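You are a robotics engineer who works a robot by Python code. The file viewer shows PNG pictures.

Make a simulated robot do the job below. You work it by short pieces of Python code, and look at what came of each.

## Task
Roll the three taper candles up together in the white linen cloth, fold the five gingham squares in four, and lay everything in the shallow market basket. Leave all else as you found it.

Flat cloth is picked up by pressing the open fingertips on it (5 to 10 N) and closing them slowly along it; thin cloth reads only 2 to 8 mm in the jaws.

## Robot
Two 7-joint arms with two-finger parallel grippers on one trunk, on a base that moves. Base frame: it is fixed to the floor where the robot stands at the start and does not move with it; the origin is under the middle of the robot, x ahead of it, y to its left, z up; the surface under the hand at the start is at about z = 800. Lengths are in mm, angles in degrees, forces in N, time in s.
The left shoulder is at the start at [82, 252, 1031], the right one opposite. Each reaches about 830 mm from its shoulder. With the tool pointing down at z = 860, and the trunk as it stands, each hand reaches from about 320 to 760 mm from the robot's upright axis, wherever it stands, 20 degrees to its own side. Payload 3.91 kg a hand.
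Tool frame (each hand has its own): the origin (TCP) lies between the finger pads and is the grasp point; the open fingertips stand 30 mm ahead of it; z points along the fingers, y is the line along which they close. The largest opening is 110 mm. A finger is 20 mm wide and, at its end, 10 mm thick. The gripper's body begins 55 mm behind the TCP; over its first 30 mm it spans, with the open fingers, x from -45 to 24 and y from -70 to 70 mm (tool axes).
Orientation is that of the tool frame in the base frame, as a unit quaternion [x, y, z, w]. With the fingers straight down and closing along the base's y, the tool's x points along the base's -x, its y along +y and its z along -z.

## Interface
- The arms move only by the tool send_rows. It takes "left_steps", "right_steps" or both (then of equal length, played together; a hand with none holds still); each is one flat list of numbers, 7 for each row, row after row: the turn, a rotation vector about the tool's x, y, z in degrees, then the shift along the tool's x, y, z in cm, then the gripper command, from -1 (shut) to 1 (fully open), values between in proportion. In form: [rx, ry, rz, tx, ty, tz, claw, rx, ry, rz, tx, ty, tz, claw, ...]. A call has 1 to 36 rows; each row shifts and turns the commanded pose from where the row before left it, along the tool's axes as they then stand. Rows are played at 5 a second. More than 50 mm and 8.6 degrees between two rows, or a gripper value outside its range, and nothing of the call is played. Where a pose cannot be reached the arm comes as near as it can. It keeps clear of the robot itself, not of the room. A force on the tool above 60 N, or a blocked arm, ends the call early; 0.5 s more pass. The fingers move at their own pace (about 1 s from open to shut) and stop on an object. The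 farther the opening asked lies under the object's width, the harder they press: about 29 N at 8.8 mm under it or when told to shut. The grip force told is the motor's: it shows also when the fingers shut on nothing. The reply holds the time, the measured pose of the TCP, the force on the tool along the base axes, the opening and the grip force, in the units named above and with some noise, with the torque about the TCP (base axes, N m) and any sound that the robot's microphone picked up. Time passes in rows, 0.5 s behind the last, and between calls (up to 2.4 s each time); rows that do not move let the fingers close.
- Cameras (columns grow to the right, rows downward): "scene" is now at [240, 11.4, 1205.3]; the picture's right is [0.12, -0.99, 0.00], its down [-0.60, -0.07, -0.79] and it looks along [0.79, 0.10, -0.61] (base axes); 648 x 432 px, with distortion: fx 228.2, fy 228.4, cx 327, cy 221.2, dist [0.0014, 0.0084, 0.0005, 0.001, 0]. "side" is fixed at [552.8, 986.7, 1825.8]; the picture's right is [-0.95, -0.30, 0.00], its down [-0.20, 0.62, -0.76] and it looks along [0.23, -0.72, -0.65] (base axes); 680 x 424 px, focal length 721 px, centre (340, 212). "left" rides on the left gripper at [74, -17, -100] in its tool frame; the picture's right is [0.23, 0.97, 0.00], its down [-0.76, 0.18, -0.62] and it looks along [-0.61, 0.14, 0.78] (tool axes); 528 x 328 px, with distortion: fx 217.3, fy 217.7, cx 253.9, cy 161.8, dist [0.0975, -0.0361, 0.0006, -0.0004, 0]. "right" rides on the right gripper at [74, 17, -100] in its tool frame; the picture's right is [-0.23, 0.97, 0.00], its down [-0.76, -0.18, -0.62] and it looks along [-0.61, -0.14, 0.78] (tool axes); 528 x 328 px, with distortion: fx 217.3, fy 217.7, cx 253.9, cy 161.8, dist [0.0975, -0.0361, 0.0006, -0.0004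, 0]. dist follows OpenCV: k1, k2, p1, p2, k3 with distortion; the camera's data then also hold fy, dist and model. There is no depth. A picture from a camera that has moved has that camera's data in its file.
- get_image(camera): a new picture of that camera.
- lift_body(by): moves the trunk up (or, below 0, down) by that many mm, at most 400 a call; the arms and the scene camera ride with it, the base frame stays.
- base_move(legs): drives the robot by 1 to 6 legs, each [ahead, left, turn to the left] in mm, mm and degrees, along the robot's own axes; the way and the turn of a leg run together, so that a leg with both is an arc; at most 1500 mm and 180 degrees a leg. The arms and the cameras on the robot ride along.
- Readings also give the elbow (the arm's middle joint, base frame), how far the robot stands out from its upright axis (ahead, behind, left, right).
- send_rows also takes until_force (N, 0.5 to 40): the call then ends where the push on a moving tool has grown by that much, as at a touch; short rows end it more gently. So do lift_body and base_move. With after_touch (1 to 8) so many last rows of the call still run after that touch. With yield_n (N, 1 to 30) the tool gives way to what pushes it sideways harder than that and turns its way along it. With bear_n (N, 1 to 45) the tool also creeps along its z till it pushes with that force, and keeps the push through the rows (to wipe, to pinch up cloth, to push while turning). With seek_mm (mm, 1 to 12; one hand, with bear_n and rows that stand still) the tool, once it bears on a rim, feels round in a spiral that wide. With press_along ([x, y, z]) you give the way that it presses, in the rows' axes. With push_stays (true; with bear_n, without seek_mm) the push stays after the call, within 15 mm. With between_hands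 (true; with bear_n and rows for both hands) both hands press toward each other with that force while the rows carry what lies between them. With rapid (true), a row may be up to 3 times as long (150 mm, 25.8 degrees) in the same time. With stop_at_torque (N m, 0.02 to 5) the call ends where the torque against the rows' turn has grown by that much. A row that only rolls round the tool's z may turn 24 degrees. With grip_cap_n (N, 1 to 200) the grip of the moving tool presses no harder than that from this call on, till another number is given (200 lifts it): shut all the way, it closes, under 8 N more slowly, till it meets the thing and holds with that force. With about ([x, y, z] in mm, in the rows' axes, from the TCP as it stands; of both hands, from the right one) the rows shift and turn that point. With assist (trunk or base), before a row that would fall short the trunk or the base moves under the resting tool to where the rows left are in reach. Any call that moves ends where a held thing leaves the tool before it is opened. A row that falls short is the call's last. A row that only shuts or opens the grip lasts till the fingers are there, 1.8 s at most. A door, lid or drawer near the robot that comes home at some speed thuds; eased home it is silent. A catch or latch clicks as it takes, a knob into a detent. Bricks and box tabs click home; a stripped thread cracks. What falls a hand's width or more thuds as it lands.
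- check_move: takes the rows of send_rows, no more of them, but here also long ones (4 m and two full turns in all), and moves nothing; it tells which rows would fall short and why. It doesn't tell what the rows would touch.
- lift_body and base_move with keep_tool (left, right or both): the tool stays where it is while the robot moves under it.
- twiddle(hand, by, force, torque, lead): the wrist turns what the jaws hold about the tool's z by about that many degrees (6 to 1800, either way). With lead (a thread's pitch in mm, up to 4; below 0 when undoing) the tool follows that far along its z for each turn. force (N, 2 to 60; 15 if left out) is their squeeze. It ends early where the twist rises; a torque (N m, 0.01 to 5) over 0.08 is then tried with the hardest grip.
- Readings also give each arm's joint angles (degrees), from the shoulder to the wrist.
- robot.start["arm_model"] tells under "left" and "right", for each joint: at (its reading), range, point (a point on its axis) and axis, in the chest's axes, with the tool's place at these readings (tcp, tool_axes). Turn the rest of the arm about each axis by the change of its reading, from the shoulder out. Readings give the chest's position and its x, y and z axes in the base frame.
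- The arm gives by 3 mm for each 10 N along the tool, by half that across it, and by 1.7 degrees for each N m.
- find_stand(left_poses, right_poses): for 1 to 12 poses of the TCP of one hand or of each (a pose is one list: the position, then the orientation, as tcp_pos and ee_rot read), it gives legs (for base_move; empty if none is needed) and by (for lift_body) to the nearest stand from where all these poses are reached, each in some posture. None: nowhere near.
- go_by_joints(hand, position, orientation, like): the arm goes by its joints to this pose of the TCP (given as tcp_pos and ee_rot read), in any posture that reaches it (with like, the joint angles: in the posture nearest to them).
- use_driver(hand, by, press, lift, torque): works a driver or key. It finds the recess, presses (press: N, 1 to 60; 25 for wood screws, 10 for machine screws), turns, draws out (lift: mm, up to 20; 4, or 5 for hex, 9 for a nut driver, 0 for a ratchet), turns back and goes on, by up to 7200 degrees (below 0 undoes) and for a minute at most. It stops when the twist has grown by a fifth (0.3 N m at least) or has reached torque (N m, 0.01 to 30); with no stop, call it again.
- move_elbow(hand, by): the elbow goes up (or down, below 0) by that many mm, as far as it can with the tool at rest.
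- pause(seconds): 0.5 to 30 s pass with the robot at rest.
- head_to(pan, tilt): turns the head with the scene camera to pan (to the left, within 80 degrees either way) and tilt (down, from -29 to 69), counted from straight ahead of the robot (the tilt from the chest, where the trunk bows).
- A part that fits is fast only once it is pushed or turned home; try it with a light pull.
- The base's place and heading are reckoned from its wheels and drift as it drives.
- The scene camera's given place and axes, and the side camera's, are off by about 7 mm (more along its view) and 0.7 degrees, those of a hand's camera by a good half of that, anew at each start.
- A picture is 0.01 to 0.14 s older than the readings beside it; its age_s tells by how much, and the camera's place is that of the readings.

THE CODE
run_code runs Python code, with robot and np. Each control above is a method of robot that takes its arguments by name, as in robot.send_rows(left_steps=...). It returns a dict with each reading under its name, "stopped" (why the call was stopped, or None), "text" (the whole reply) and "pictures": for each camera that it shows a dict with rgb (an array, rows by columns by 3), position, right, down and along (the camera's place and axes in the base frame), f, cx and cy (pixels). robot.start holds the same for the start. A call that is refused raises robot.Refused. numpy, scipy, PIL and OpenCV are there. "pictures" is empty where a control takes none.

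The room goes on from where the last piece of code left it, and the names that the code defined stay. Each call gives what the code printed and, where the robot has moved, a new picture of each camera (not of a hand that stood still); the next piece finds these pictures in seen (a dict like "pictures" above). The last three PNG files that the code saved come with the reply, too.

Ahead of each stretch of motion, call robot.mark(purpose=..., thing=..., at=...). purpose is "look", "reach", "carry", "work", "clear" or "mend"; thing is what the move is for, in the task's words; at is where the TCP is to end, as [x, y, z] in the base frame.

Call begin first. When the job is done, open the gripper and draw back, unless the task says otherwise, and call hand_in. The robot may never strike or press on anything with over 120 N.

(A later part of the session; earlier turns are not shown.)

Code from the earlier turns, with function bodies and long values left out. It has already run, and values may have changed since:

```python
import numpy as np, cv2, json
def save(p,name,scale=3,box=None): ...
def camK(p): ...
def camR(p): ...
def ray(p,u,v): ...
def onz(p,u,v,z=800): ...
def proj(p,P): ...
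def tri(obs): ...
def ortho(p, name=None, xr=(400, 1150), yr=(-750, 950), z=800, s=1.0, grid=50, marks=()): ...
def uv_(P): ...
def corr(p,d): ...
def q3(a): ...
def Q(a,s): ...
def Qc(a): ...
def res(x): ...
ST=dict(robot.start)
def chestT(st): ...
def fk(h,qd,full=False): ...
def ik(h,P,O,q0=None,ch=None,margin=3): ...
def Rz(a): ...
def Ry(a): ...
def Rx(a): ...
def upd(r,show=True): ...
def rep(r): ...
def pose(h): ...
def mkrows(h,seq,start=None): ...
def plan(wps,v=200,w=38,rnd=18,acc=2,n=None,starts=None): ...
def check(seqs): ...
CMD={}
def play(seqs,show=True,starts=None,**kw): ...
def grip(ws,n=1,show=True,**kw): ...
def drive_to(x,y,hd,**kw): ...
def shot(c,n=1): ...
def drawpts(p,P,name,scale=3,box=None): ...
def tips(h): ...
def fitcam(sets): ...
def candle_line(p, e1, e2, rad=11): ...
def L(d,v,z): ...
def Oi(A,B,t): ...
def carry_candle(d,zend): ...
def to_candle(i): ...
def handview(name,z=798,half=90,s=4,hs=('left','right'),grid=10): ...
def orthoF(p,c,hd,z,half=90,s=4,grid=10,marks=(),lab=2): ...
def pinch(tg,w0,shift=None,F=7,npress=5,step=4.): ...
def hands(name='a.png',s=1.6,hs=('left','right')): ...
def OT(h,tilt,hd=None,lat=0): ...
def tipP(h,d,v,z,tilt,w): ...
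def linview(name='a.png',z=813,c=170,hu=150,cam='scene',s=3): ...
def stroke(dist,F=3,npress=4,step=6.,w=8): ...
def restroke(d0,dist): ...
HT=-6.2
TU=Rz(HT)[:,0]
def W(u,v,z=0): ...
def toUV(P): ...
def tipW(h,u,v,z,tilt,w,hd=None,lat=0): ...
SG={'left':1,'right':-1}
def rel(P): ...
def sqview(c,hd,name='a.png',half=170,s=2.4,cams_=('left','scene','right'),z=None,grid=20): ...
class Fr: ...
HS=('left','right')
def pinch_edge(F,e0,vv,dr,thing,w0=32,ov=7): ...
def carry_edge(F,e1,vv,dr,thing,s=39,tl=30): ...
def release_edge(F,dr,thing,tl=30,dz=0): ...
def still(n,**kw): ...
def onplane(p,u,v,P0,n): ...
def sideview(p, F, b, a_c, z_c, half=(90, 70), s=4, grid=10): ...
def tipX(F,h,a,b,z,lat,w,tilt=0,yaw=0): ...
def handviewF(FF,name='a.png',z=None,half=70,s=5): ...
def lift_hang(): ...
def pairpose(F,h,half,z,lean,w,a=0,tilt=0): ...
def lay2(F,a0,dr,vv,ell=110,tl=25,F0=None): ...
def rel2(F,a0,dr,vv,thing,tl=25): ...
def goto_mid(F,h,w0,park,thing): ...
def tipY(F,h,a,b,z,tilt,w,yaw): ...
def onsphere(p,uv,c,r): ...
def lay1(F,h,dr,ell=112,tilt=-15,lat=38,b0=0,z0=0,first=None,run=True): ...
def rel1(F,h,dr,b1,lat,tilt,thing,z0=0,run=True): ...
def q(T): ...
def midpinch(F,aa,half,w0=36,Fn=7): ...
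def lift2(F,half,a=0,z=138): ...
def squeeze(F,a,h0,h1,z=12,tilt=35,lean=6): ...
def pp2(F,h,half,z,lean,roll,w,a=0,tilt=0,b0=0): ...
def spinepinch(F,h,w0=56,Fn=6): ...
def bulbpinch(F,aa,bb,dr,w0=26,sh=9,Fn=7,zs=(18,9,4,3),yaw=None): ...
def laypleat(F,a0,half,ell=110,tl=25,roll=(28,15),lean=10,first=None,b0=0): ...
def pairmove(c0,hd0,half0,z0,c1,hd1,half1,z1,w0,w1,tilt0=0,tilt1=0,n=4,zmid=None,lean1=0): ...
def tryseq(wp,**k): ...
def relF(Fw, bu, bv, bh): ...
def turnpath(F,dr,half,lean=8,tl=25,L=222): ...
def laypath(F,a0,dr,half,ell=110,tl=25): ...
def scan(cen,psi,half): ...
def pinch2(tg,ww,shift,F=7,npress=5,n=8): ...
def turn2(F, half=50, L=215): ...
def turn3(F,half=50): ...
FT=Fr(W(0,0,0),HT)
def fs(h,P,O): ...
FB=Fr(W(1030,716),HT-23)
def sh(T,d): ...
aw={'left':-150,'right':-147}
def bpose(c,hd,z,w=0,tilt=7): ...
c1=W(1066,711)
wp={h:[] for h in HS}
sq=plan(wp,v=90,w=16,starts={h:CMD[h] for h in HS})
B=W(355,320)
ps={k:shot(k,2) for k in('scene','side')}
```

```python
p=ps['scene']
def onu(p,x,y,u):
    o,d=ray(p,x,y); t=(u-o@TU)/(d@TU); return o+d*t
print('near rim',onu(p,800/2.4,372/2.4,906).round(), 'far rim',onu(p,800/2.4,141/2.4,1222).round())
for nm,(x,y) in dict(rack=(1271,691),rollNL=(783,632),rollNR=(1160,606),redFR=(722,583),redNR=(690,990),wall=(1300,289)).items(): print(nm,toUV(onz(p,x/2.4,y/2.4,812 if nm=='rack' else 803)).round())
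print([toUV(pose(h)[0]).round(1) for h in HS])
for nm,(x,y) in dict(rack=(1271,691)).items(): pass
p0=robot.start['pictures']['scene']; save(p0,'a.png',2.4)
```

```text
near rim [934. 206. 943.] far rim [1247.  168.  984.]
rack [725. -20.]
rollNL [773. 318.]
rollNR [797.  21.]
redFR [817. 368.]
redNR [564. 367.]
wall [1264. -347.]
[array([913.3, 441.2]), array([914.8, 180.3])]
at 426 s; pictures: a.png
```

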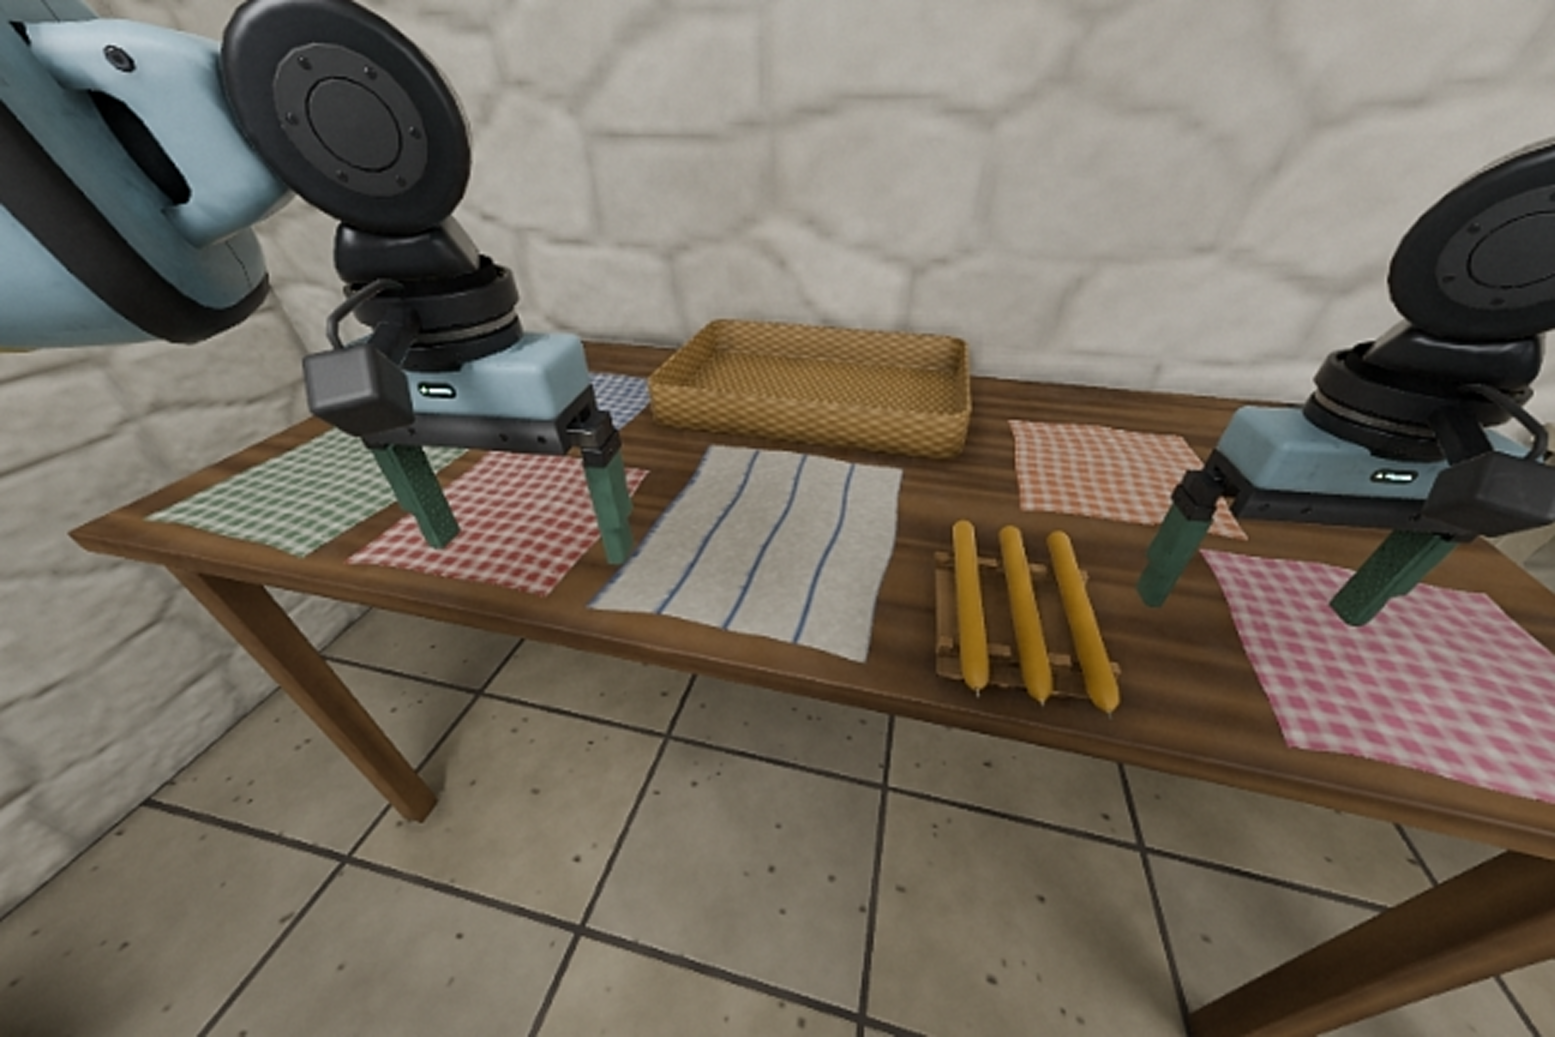

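```python
hb=HT-0.3
wp={h:[] for h in HS}
for c,z,t in [(W(1078,240),84,4),(W(1088,198),56,1),(W(1090,195),34,0.8),(W(1090,195),26,0.6)]:
    b=bpose(c,hb,z,tilt=t)
    for h in HS: wp[h].append(b[h])
sq=plan(wp,v=[130,100,60,30],w=12); print(len(sq['left']),check(sq))
r=play(sq)
save(shot('scene',2),'a.png',2.4)
```

```text
10 every row is in reach
t=428.3 stop=None
  l [969.7, 221.6, 861.9] w=8.0 gf=10.5 F=[-0.1, 2.3, 2.9] T=[0.26, 0.3, -0.02]
  r [942.3, -37.8, 854.6] w=8.0 gf=11.6 F=[-0.3, -3.2, 0.0] T=[0.01, 0.32, 0.06]
  left joints allow a turn about the tool's z of: [140.0, -200.0]
  right joints allow a turn about the tool's z of: [210.0, -120.0]
  stops so far: 1
at 428 s; pictures: scene, right, left, side, a.png
```

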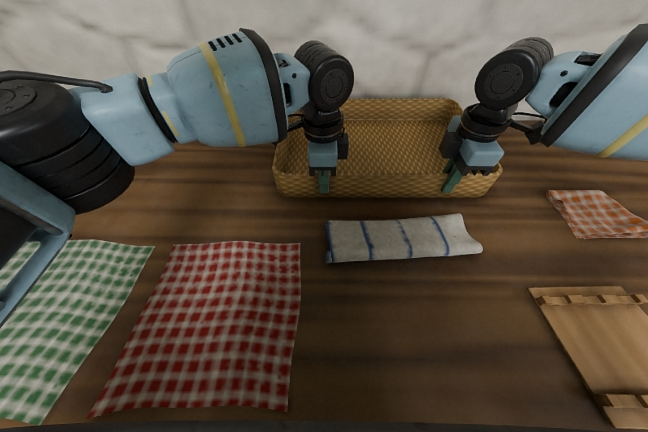

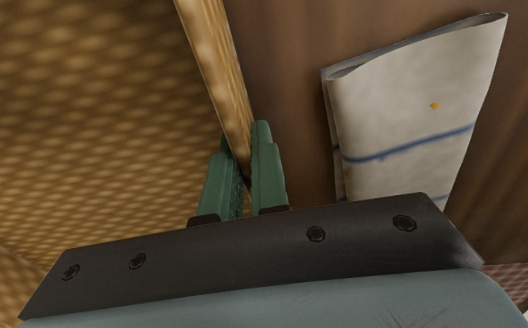

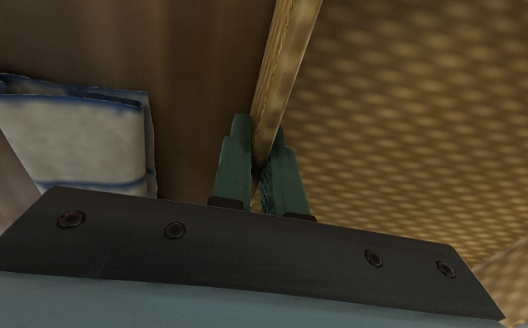

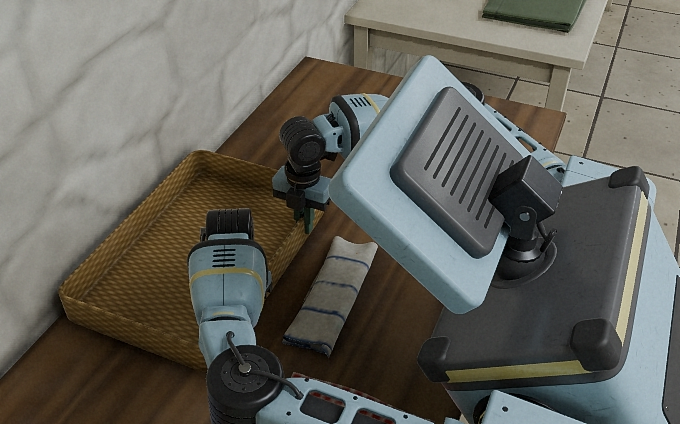

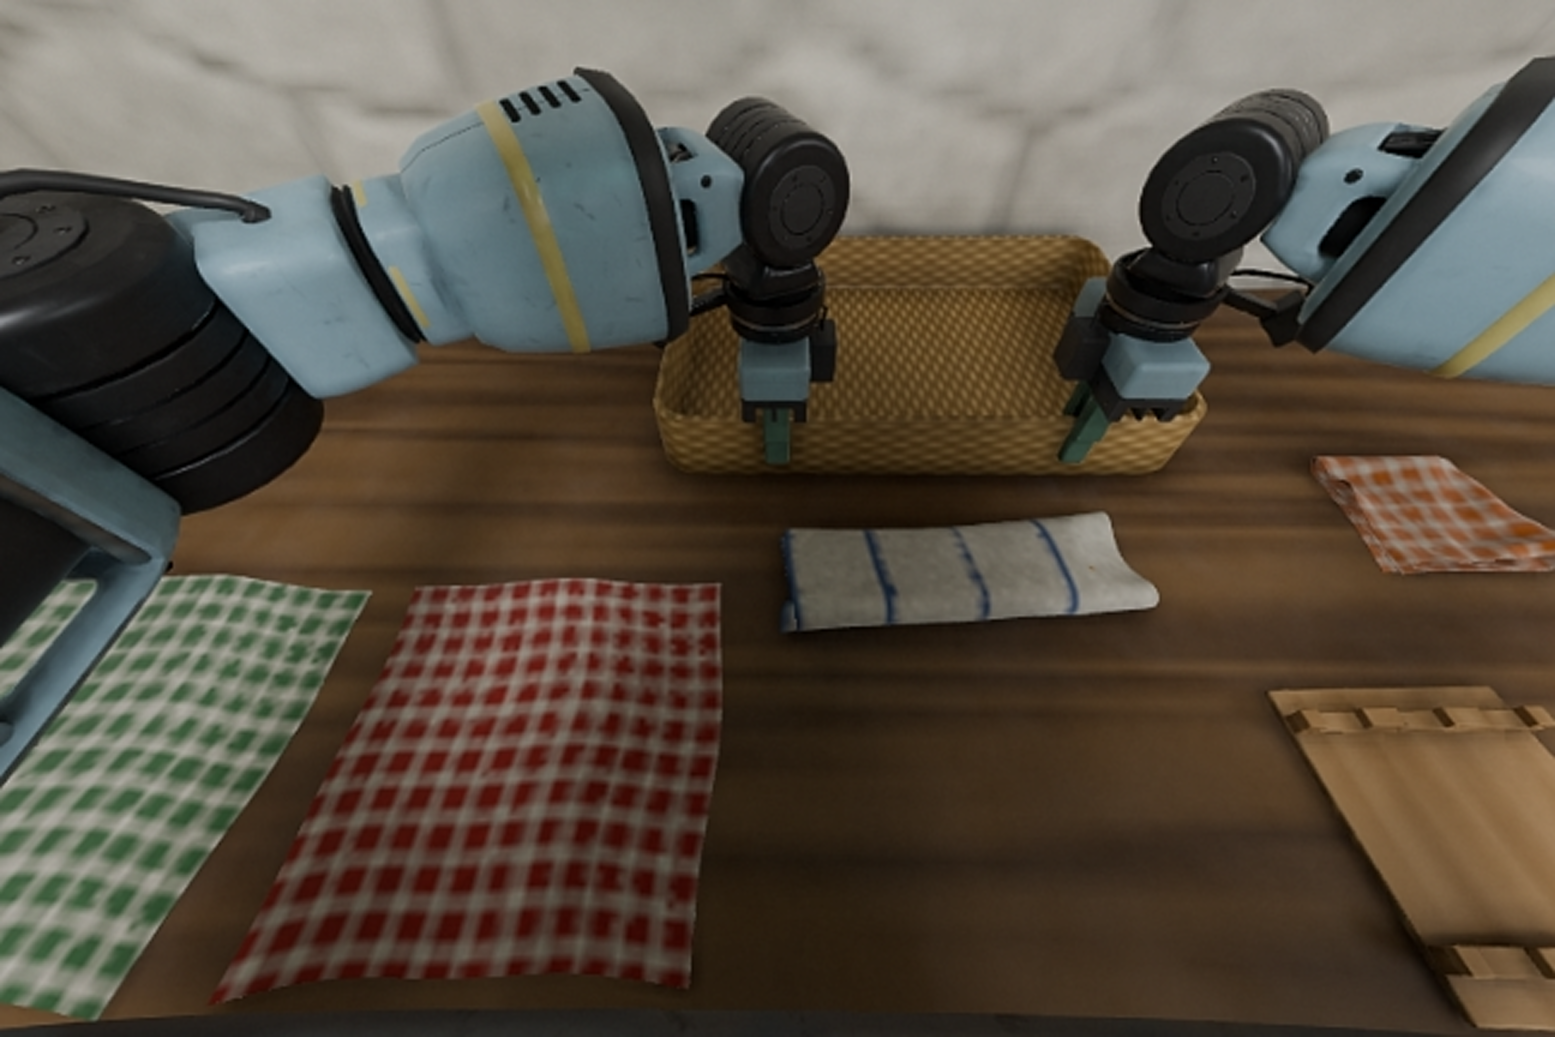

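```python
b0=bpose(W(1090,195),hb,26,w=36,tilt=.6)
robot.mark(purpose='clear',thing='basket',at=list(bpose(W(1090,195),hb,130)['left'][0]))
B=W(205,490); x0,y0,h0=ST['robot x, y, heading']; dB=np.array([B[0]-x0,B[1]-y0,0])
FRed=Fr(W(690,493),HT)
pre={h:sh(FRed.tip(h,0,97*SG[h],150,0,36),-dB) for h in HS}
b1=bpose(W(1090,195),hb,125,w=36,tilt=.6)
sq=plan({h:[b1[h],pre[h]] for h in HS},v=[130,200],starts={h:b0[h][:2] for h in HS})
sq={h:[(b0[h][0],b0[h][1],w) for w in(22,36)]+[(P,O,36) for P,O,w in sq[h]] for h in HS}
print(check(sq)); r=play(sq)
robot.mark(purpose='reach',thing='red gingham square',at=list(FRed.tip('left',0,97,3,0,36)[0]))
drive_to(B[0],B[1],HT)
upd(robot.head_to(pan=0,tilt=57),False)
ps=sqview(FRed.c,FRed.hd,'a.png',half=160,s=2.05)
save(shot('side',2),'b.png',2)
```

```text
every row is in reach
t=431.6 stop=None
  l [881.6, 317.9, 982.0] w=36.0 gf=0.1 F=[-0.6, -0.6, -0.5] T=[0.08, -0.1, -0.01]
  r [861.6, 126.4, 976.9] w=36.0 gf=0.1 F=[-0.1, 0.1, -0.1] T=[-0.02, -0.01, 0.0]
  left joints allow a turn about the tool's z of: [160.0, -200.0]
  right joints allow a turn about the tool's z of: [200.0, -150.0]
  stops so far: 1
t=434.1 stop=None
  l [747.6, 517.5, 982.9] w=36.0 gf=0.1 F=[-0.8, -0.5, -0.6] T=[0.08, -0.11, 0.0]
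  r [729.7, 325.0, 977.0] w=36.0 gf=0.1 F=[-0.1, -0.1, 0.1] T=[0.02, -0.01, 0.0]
  stops so far: 1
[247.5, 469.0, -5.9] [540.0, 320.0, 450.0, 440.0]
at 435 s; pictures: scene, right, left, side, a.png, b.png
```

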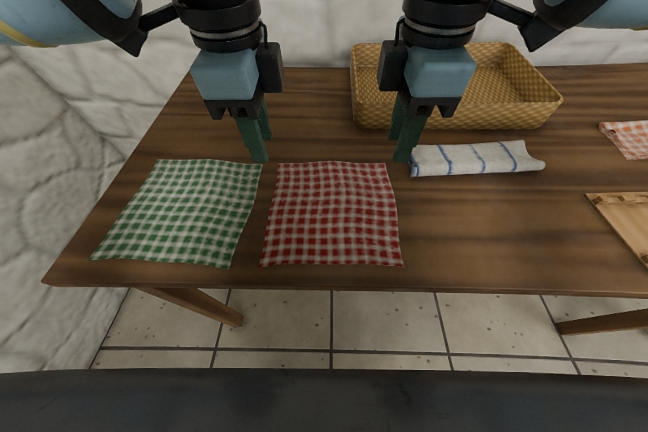

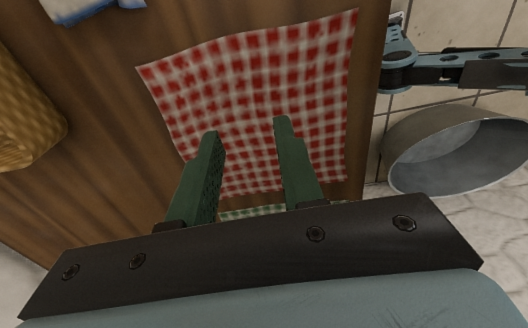

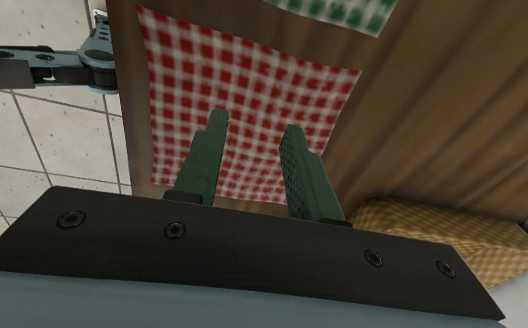

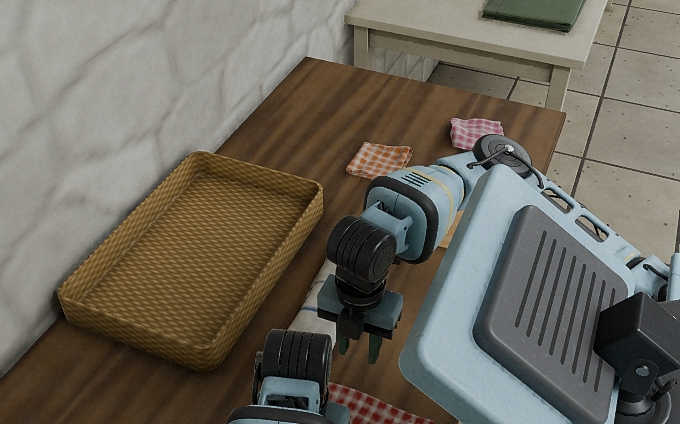

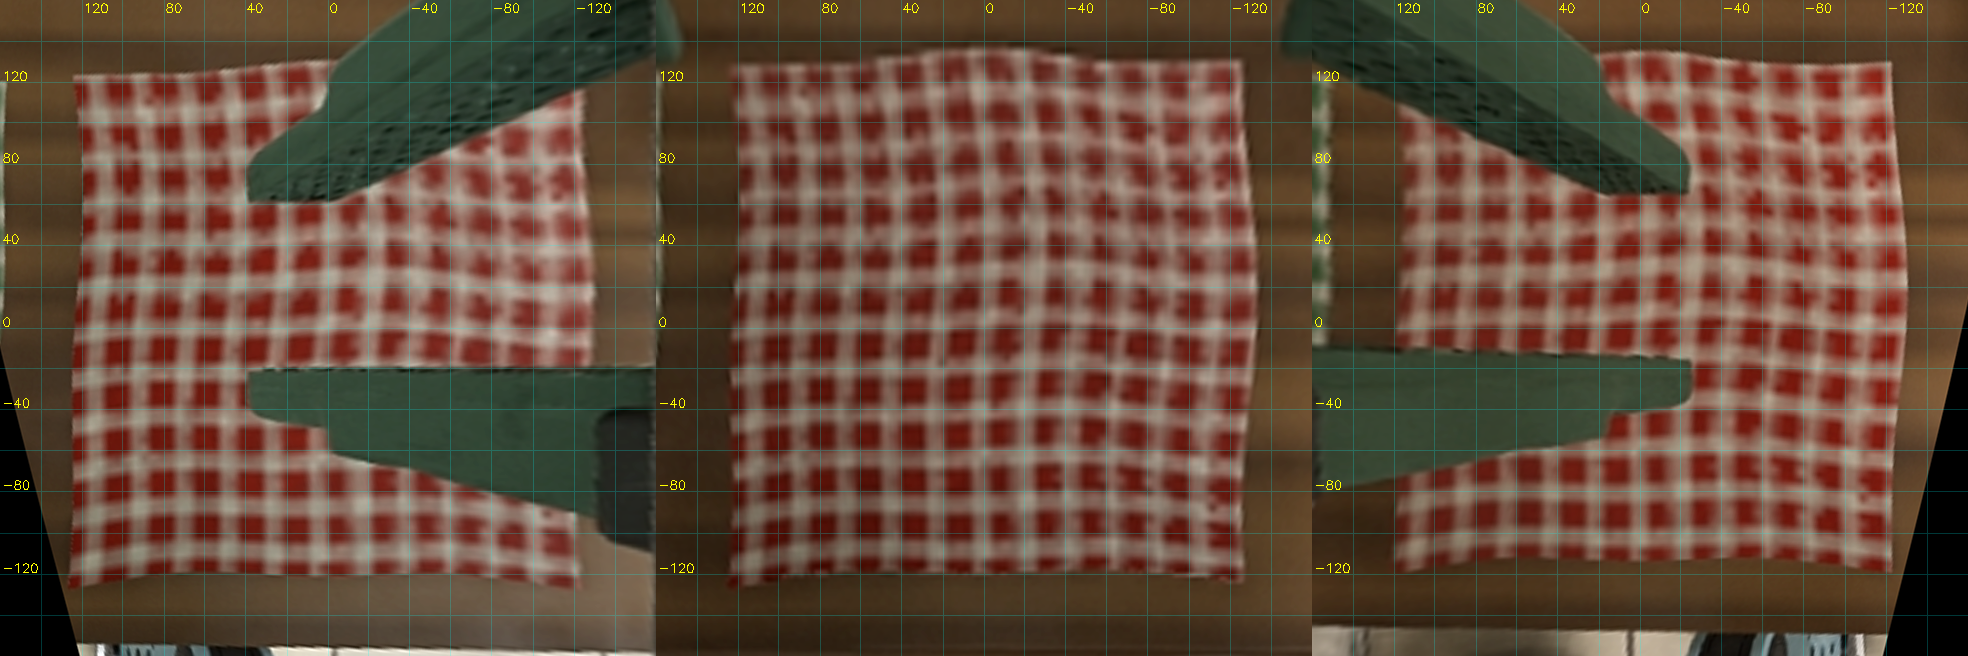

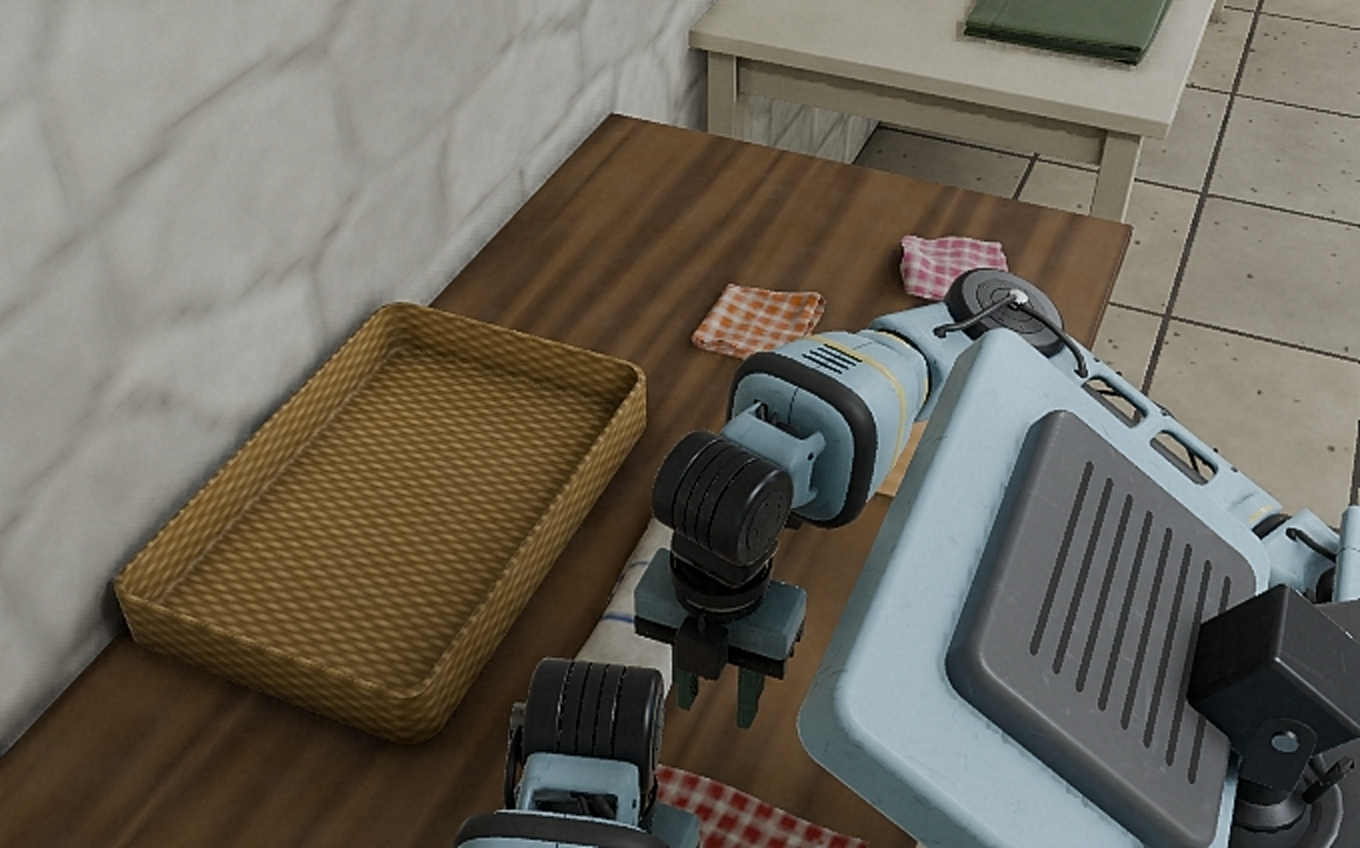

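```python
s0=robot.start['pictures']['side']['rgb']; s1=shot('side',2)['rgb']
save(((s0.astype(float)+s1)/2).astype(np.uint8),'b.png',2.5,box=(0,100,420,424))
robot.mark(purpose='reach',thing='red gingham square',at=list(FRed.tip('left',-1,97,3,0,36)[0]))
aa={'left':-1,'right':5}
play(plan({h:[FRed.tip(h,aa[h],97*SG[h],24,0,36)] for h in HS},v=160),show=False)
r=midpinch(FRed,aa,97)
hands('a.png',1.7)
```

```text
t=447.5 stop=None
  l [748.2, 511.5, 835.2] w=1.9 gf=28.7 F=[0.0, -0.5, 6.0] T=[0.1, -0.09, 0.0]
  r [733.6, 318.5, 826.8] w=1.9 gf=29.0 F=[0.2, 0.8, 7.7] T=[-0.04, 0.06, 0.0]
  left_mean force: [-0.34, -0.04, 6.77]
  right_mean force: [-0.12, -0.47, 6.67]
  left joints allow a turn about the tool's z of: [150.0, -180.0]
  right joints allow a turn about the tool's z of: [180.0, -150.0]
  stops so far: 1
at 448 s; pictures: scene, right, left, side, b.png, a.png
```

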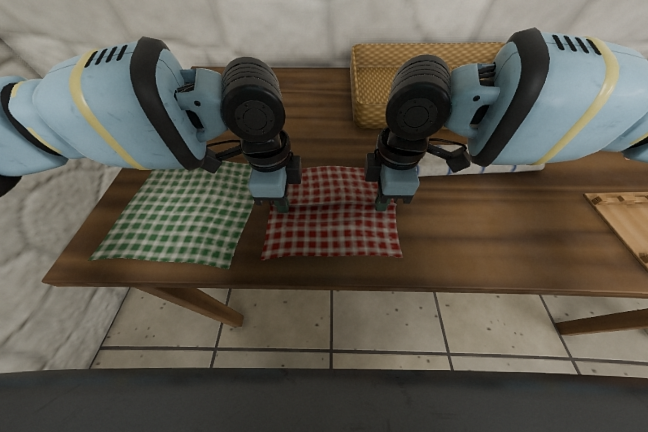

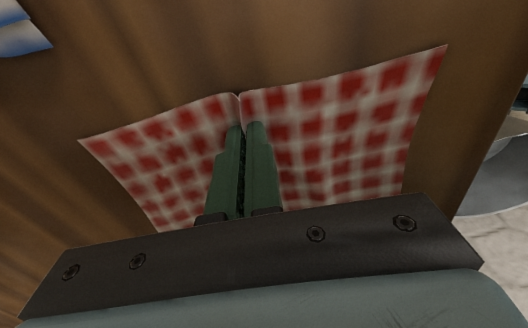

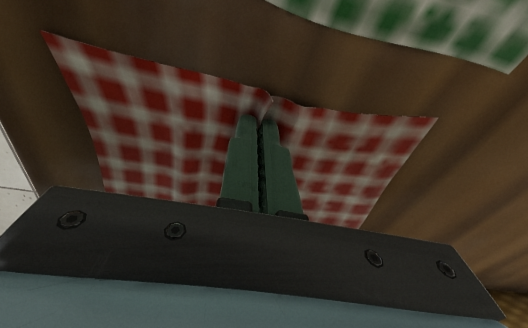

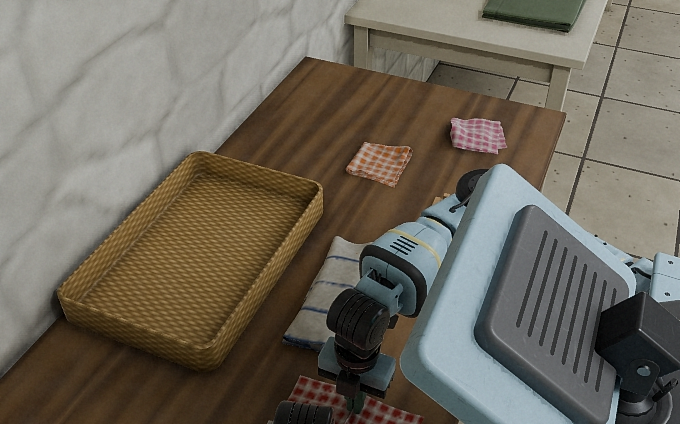

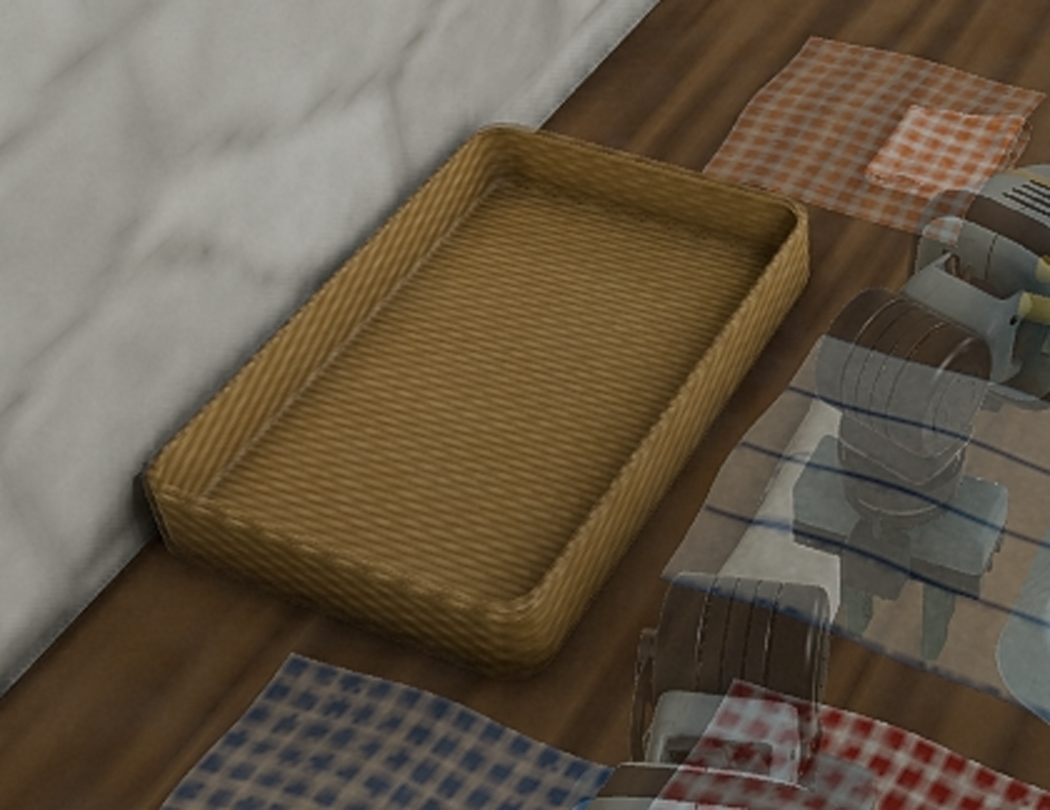

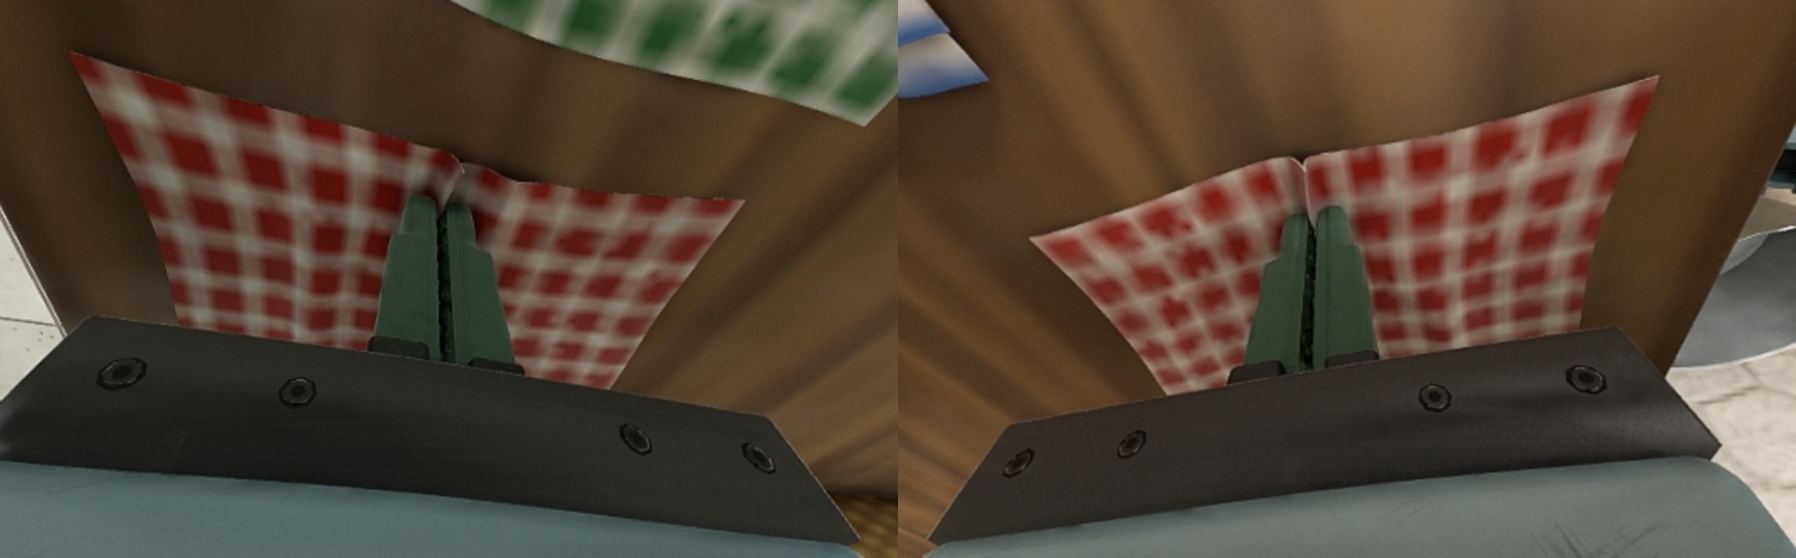

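```python
F1=Fr(W(684,500),HT+58)
robot.mark(purpose='work',thing='red gingham square (first fold)',at=list(F1.tip('right',-50,-96.5,12,25,0)[0]))
wp=pairmove(FRed.P(2,0,0),FRed.hd,96.5,138,F1.P(78,0,0),F1.hd,96.5,138,0,0,n=4)
wp={h:[FRed.tip(h,aa[h]*.6,96.7*SG[h],20,0,0),FRed.tip(h,2,96.5*SG[h],138,0,0)]+wp[h] for h in HS}
sq=plan(wp,v=[50,110,140,140,140,140],w=34); print(len(sq['left']),check(sq))
r=play(sq)
hands('a.png',1.7); save(shot('scene',2),'b.png',2.4)
```

```text
18 every row is in reach
t=451.6 stop=None
  l [707.9, 544.9, 969.1] w=1.8 gf=29.2 F=[-0.5, -0.3, -0.5] T=[0.05, -0.06, -0.04]
  r [857.5, 425.4, 962.2] w=1.8 gf=28.9 F=[0.1, 0.1, 0.1] T=[0.0, 0.02, -0.02]
  left joints allow a turn about the tool's z of: [220.0, -130.0]
  right joints allow a turn about the tool's z of: [270.0, -70.0]
  stops so far: 1
at 452 s; pictures: scene, right, left, side, a.png, b.png
```

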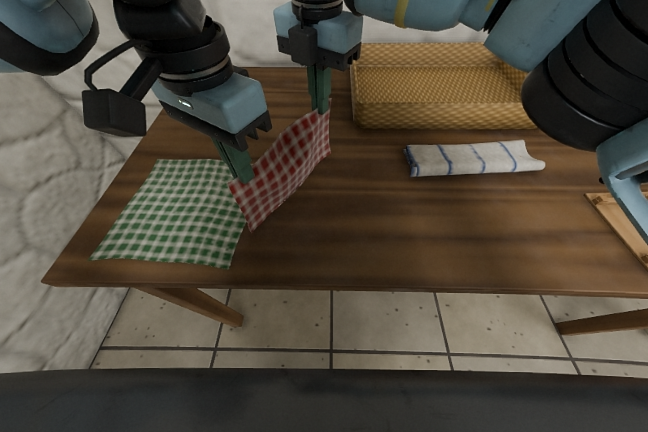

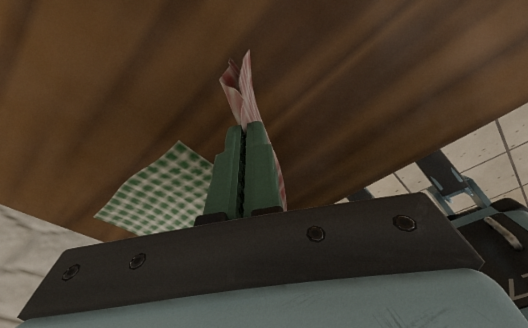

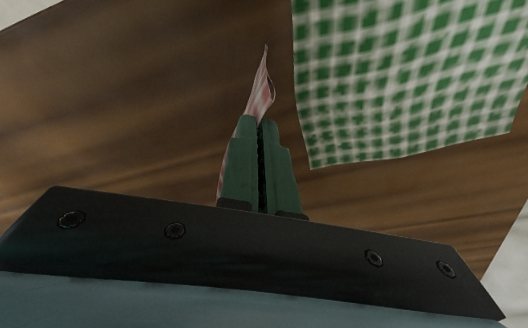

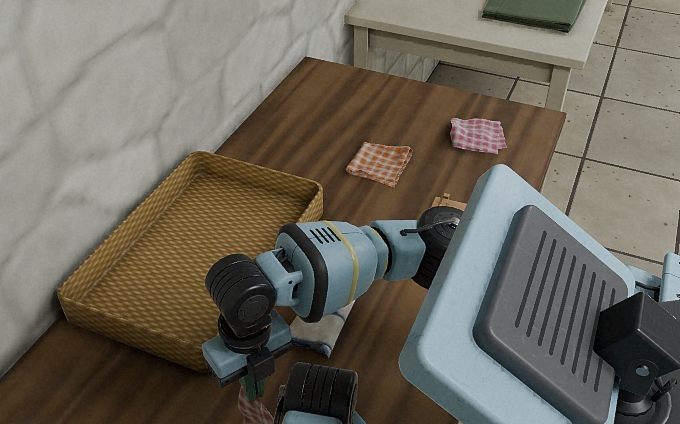

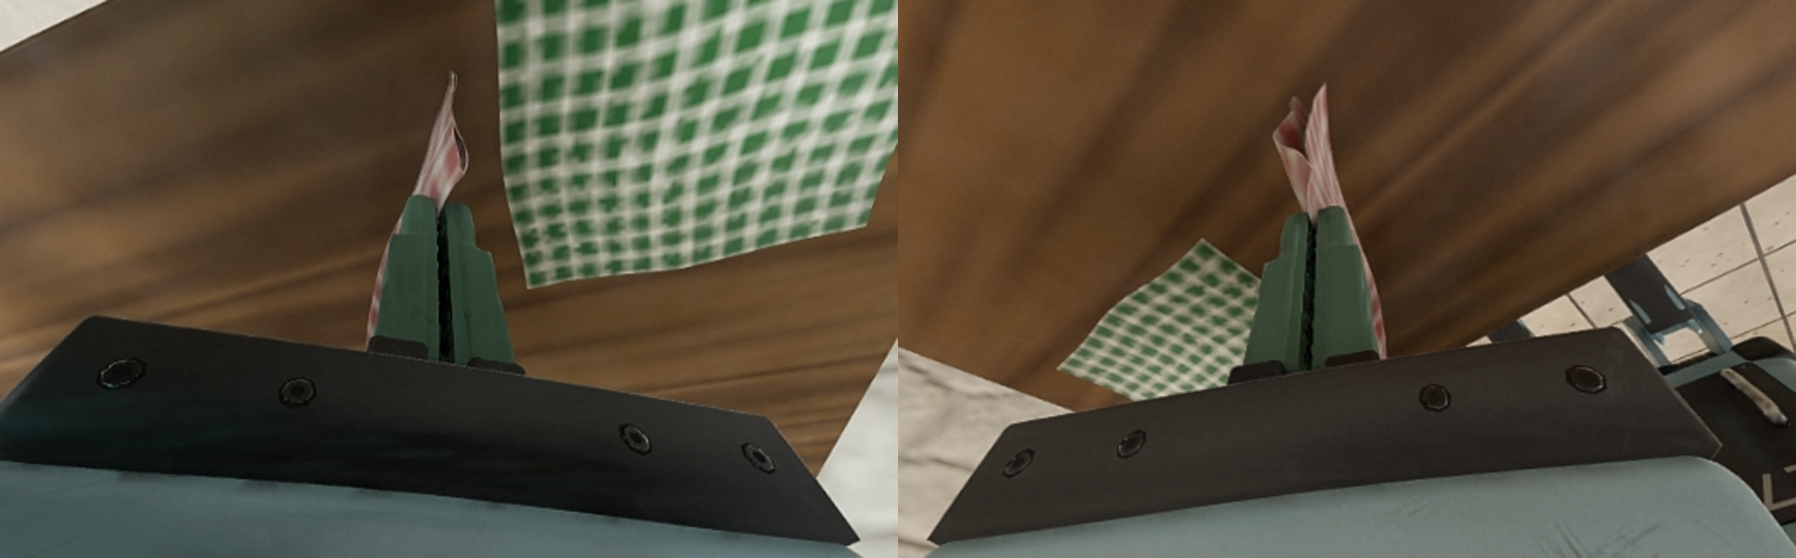

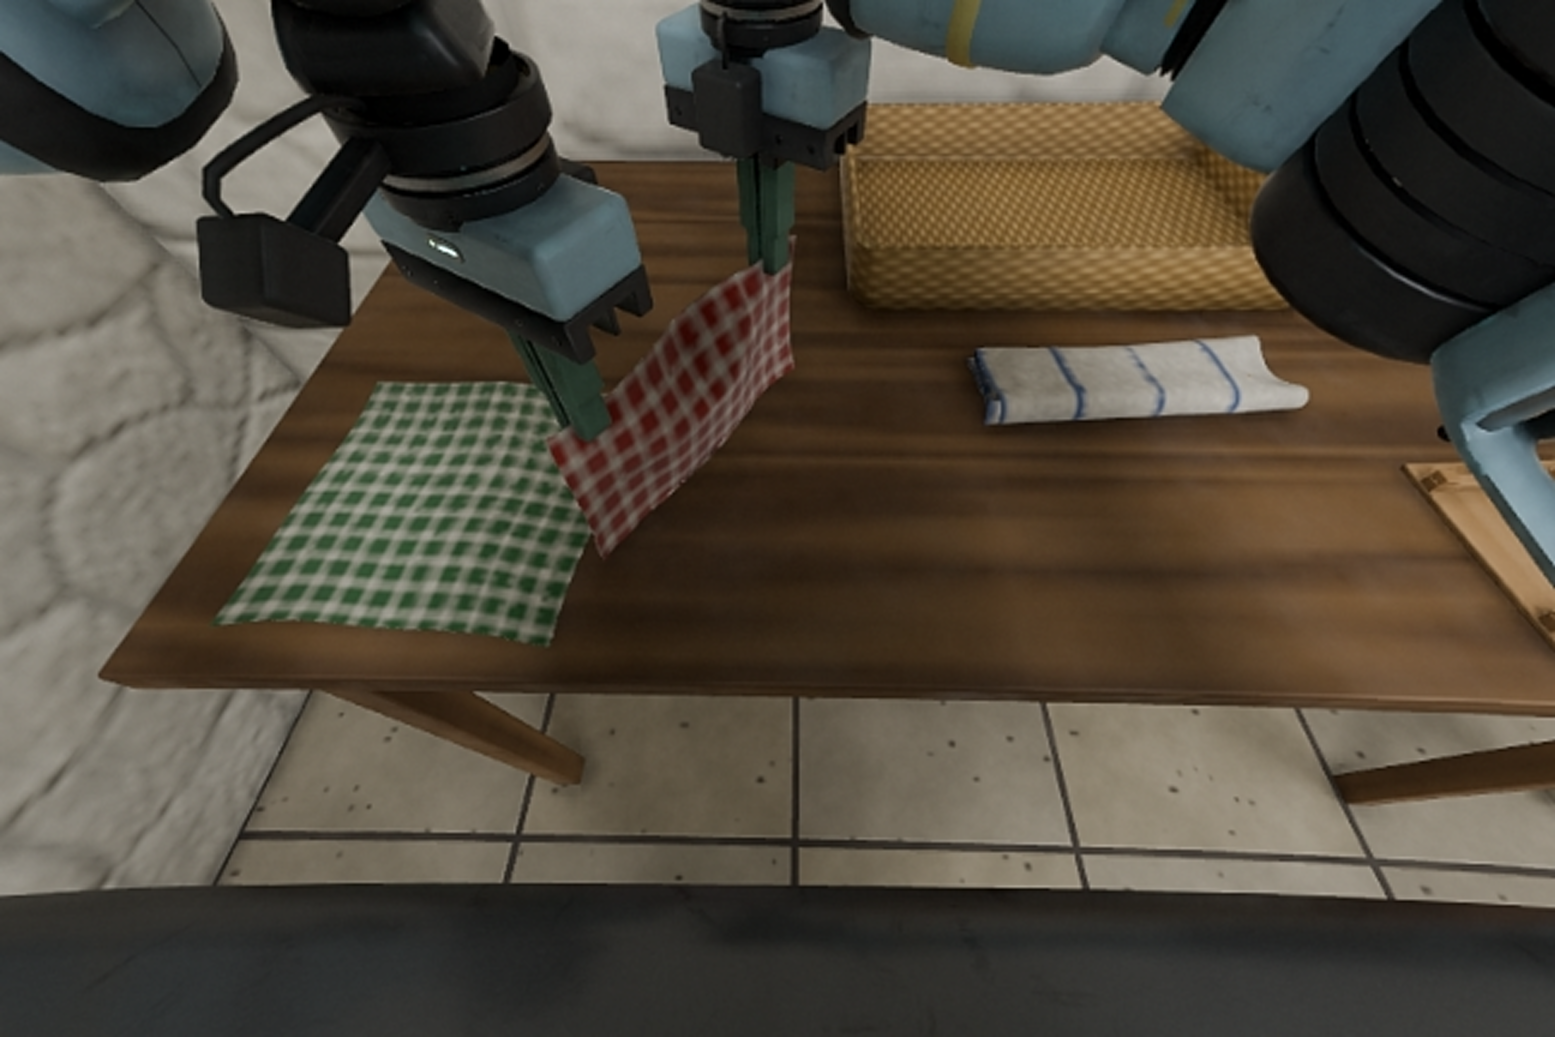

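```python
vv={'left':96.5,'right':-96.5}
r=lay2(F1,78,-1,vv)
if r and not r['stopped']:
    r=rel2(F1,78,-1,vv,'red gingham square')
    F2=Fr(F1.P(8,0,0),F1.hd-90)
    robot.mark(purpose='reach',thing='red gingham square (far end, for the second fold)',at=list(F2.tip('right',110,-48,3,0,28)[0]))
    wp={h:[] for h in HS}
    c0=F1.P(78-132,0,0); c1=F2.P(100,0,0)
    for t in(.25,.5,.75,1):
        F=Fr(c0*(1-t)+c1*t,F1.hd-90*t)
        for h in HS: wp[h].append(pp2(F,h,96.5+(56-96.5)*t**2,58+22*min(1,2*t),4*t,0,32,tilt=11*(1-t)))
    sq=plan(wp,v=200,w=41); c=check(sq); print(len(sq['left']),c)
    if 'every row' in c:
        play(sq)
        ps=sqview(F2.c,F2.hd,'a.png',half=(160,110),s=2.9)
        save(ps['scene'],'b.png',2.4)
```

```text
t=456.9 stop=None
  l [621.3, 435.4, 891.9] w=31.8 gf=0.1 F=[-1.1, -0.6, 0.4] T=[0.07, -0.14, -0.01]
  r [772.6, 316.4, 885.5] w=32.5 gf=0.0 F=[-0.5, 0.1, 0.1] T=[0.0, -0.05, -0.01]
  left joints allow a turn about the tool's z of: [240.0, -100.0]
  right joints allow a turn about the tool's z of: [250.0, -90.0]
  stops so far: 1
13 every row is in reach
t=460.0 stop=None
  l [853.6, 414.1, 913.3] w=31.8 gf=0.0 F=[-0.5, 0.0, -0.6] T=[0.01, -0.06, 0.0]
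  r [781.7, 321.9, 907.6] w=32.5 gf=0.0 F=[0.0, 0.2, 0.1] T=[-0.03, 0.01, 0.0]
  left joints allow a turn about the tool's z of: [100.0, -240.0]
  right joints allow a turn about the tool's z of: [160.0, -180.0]
  stops so far: 1
at 460 s; pictures: scene, right, left, side, a.png, b.png
```

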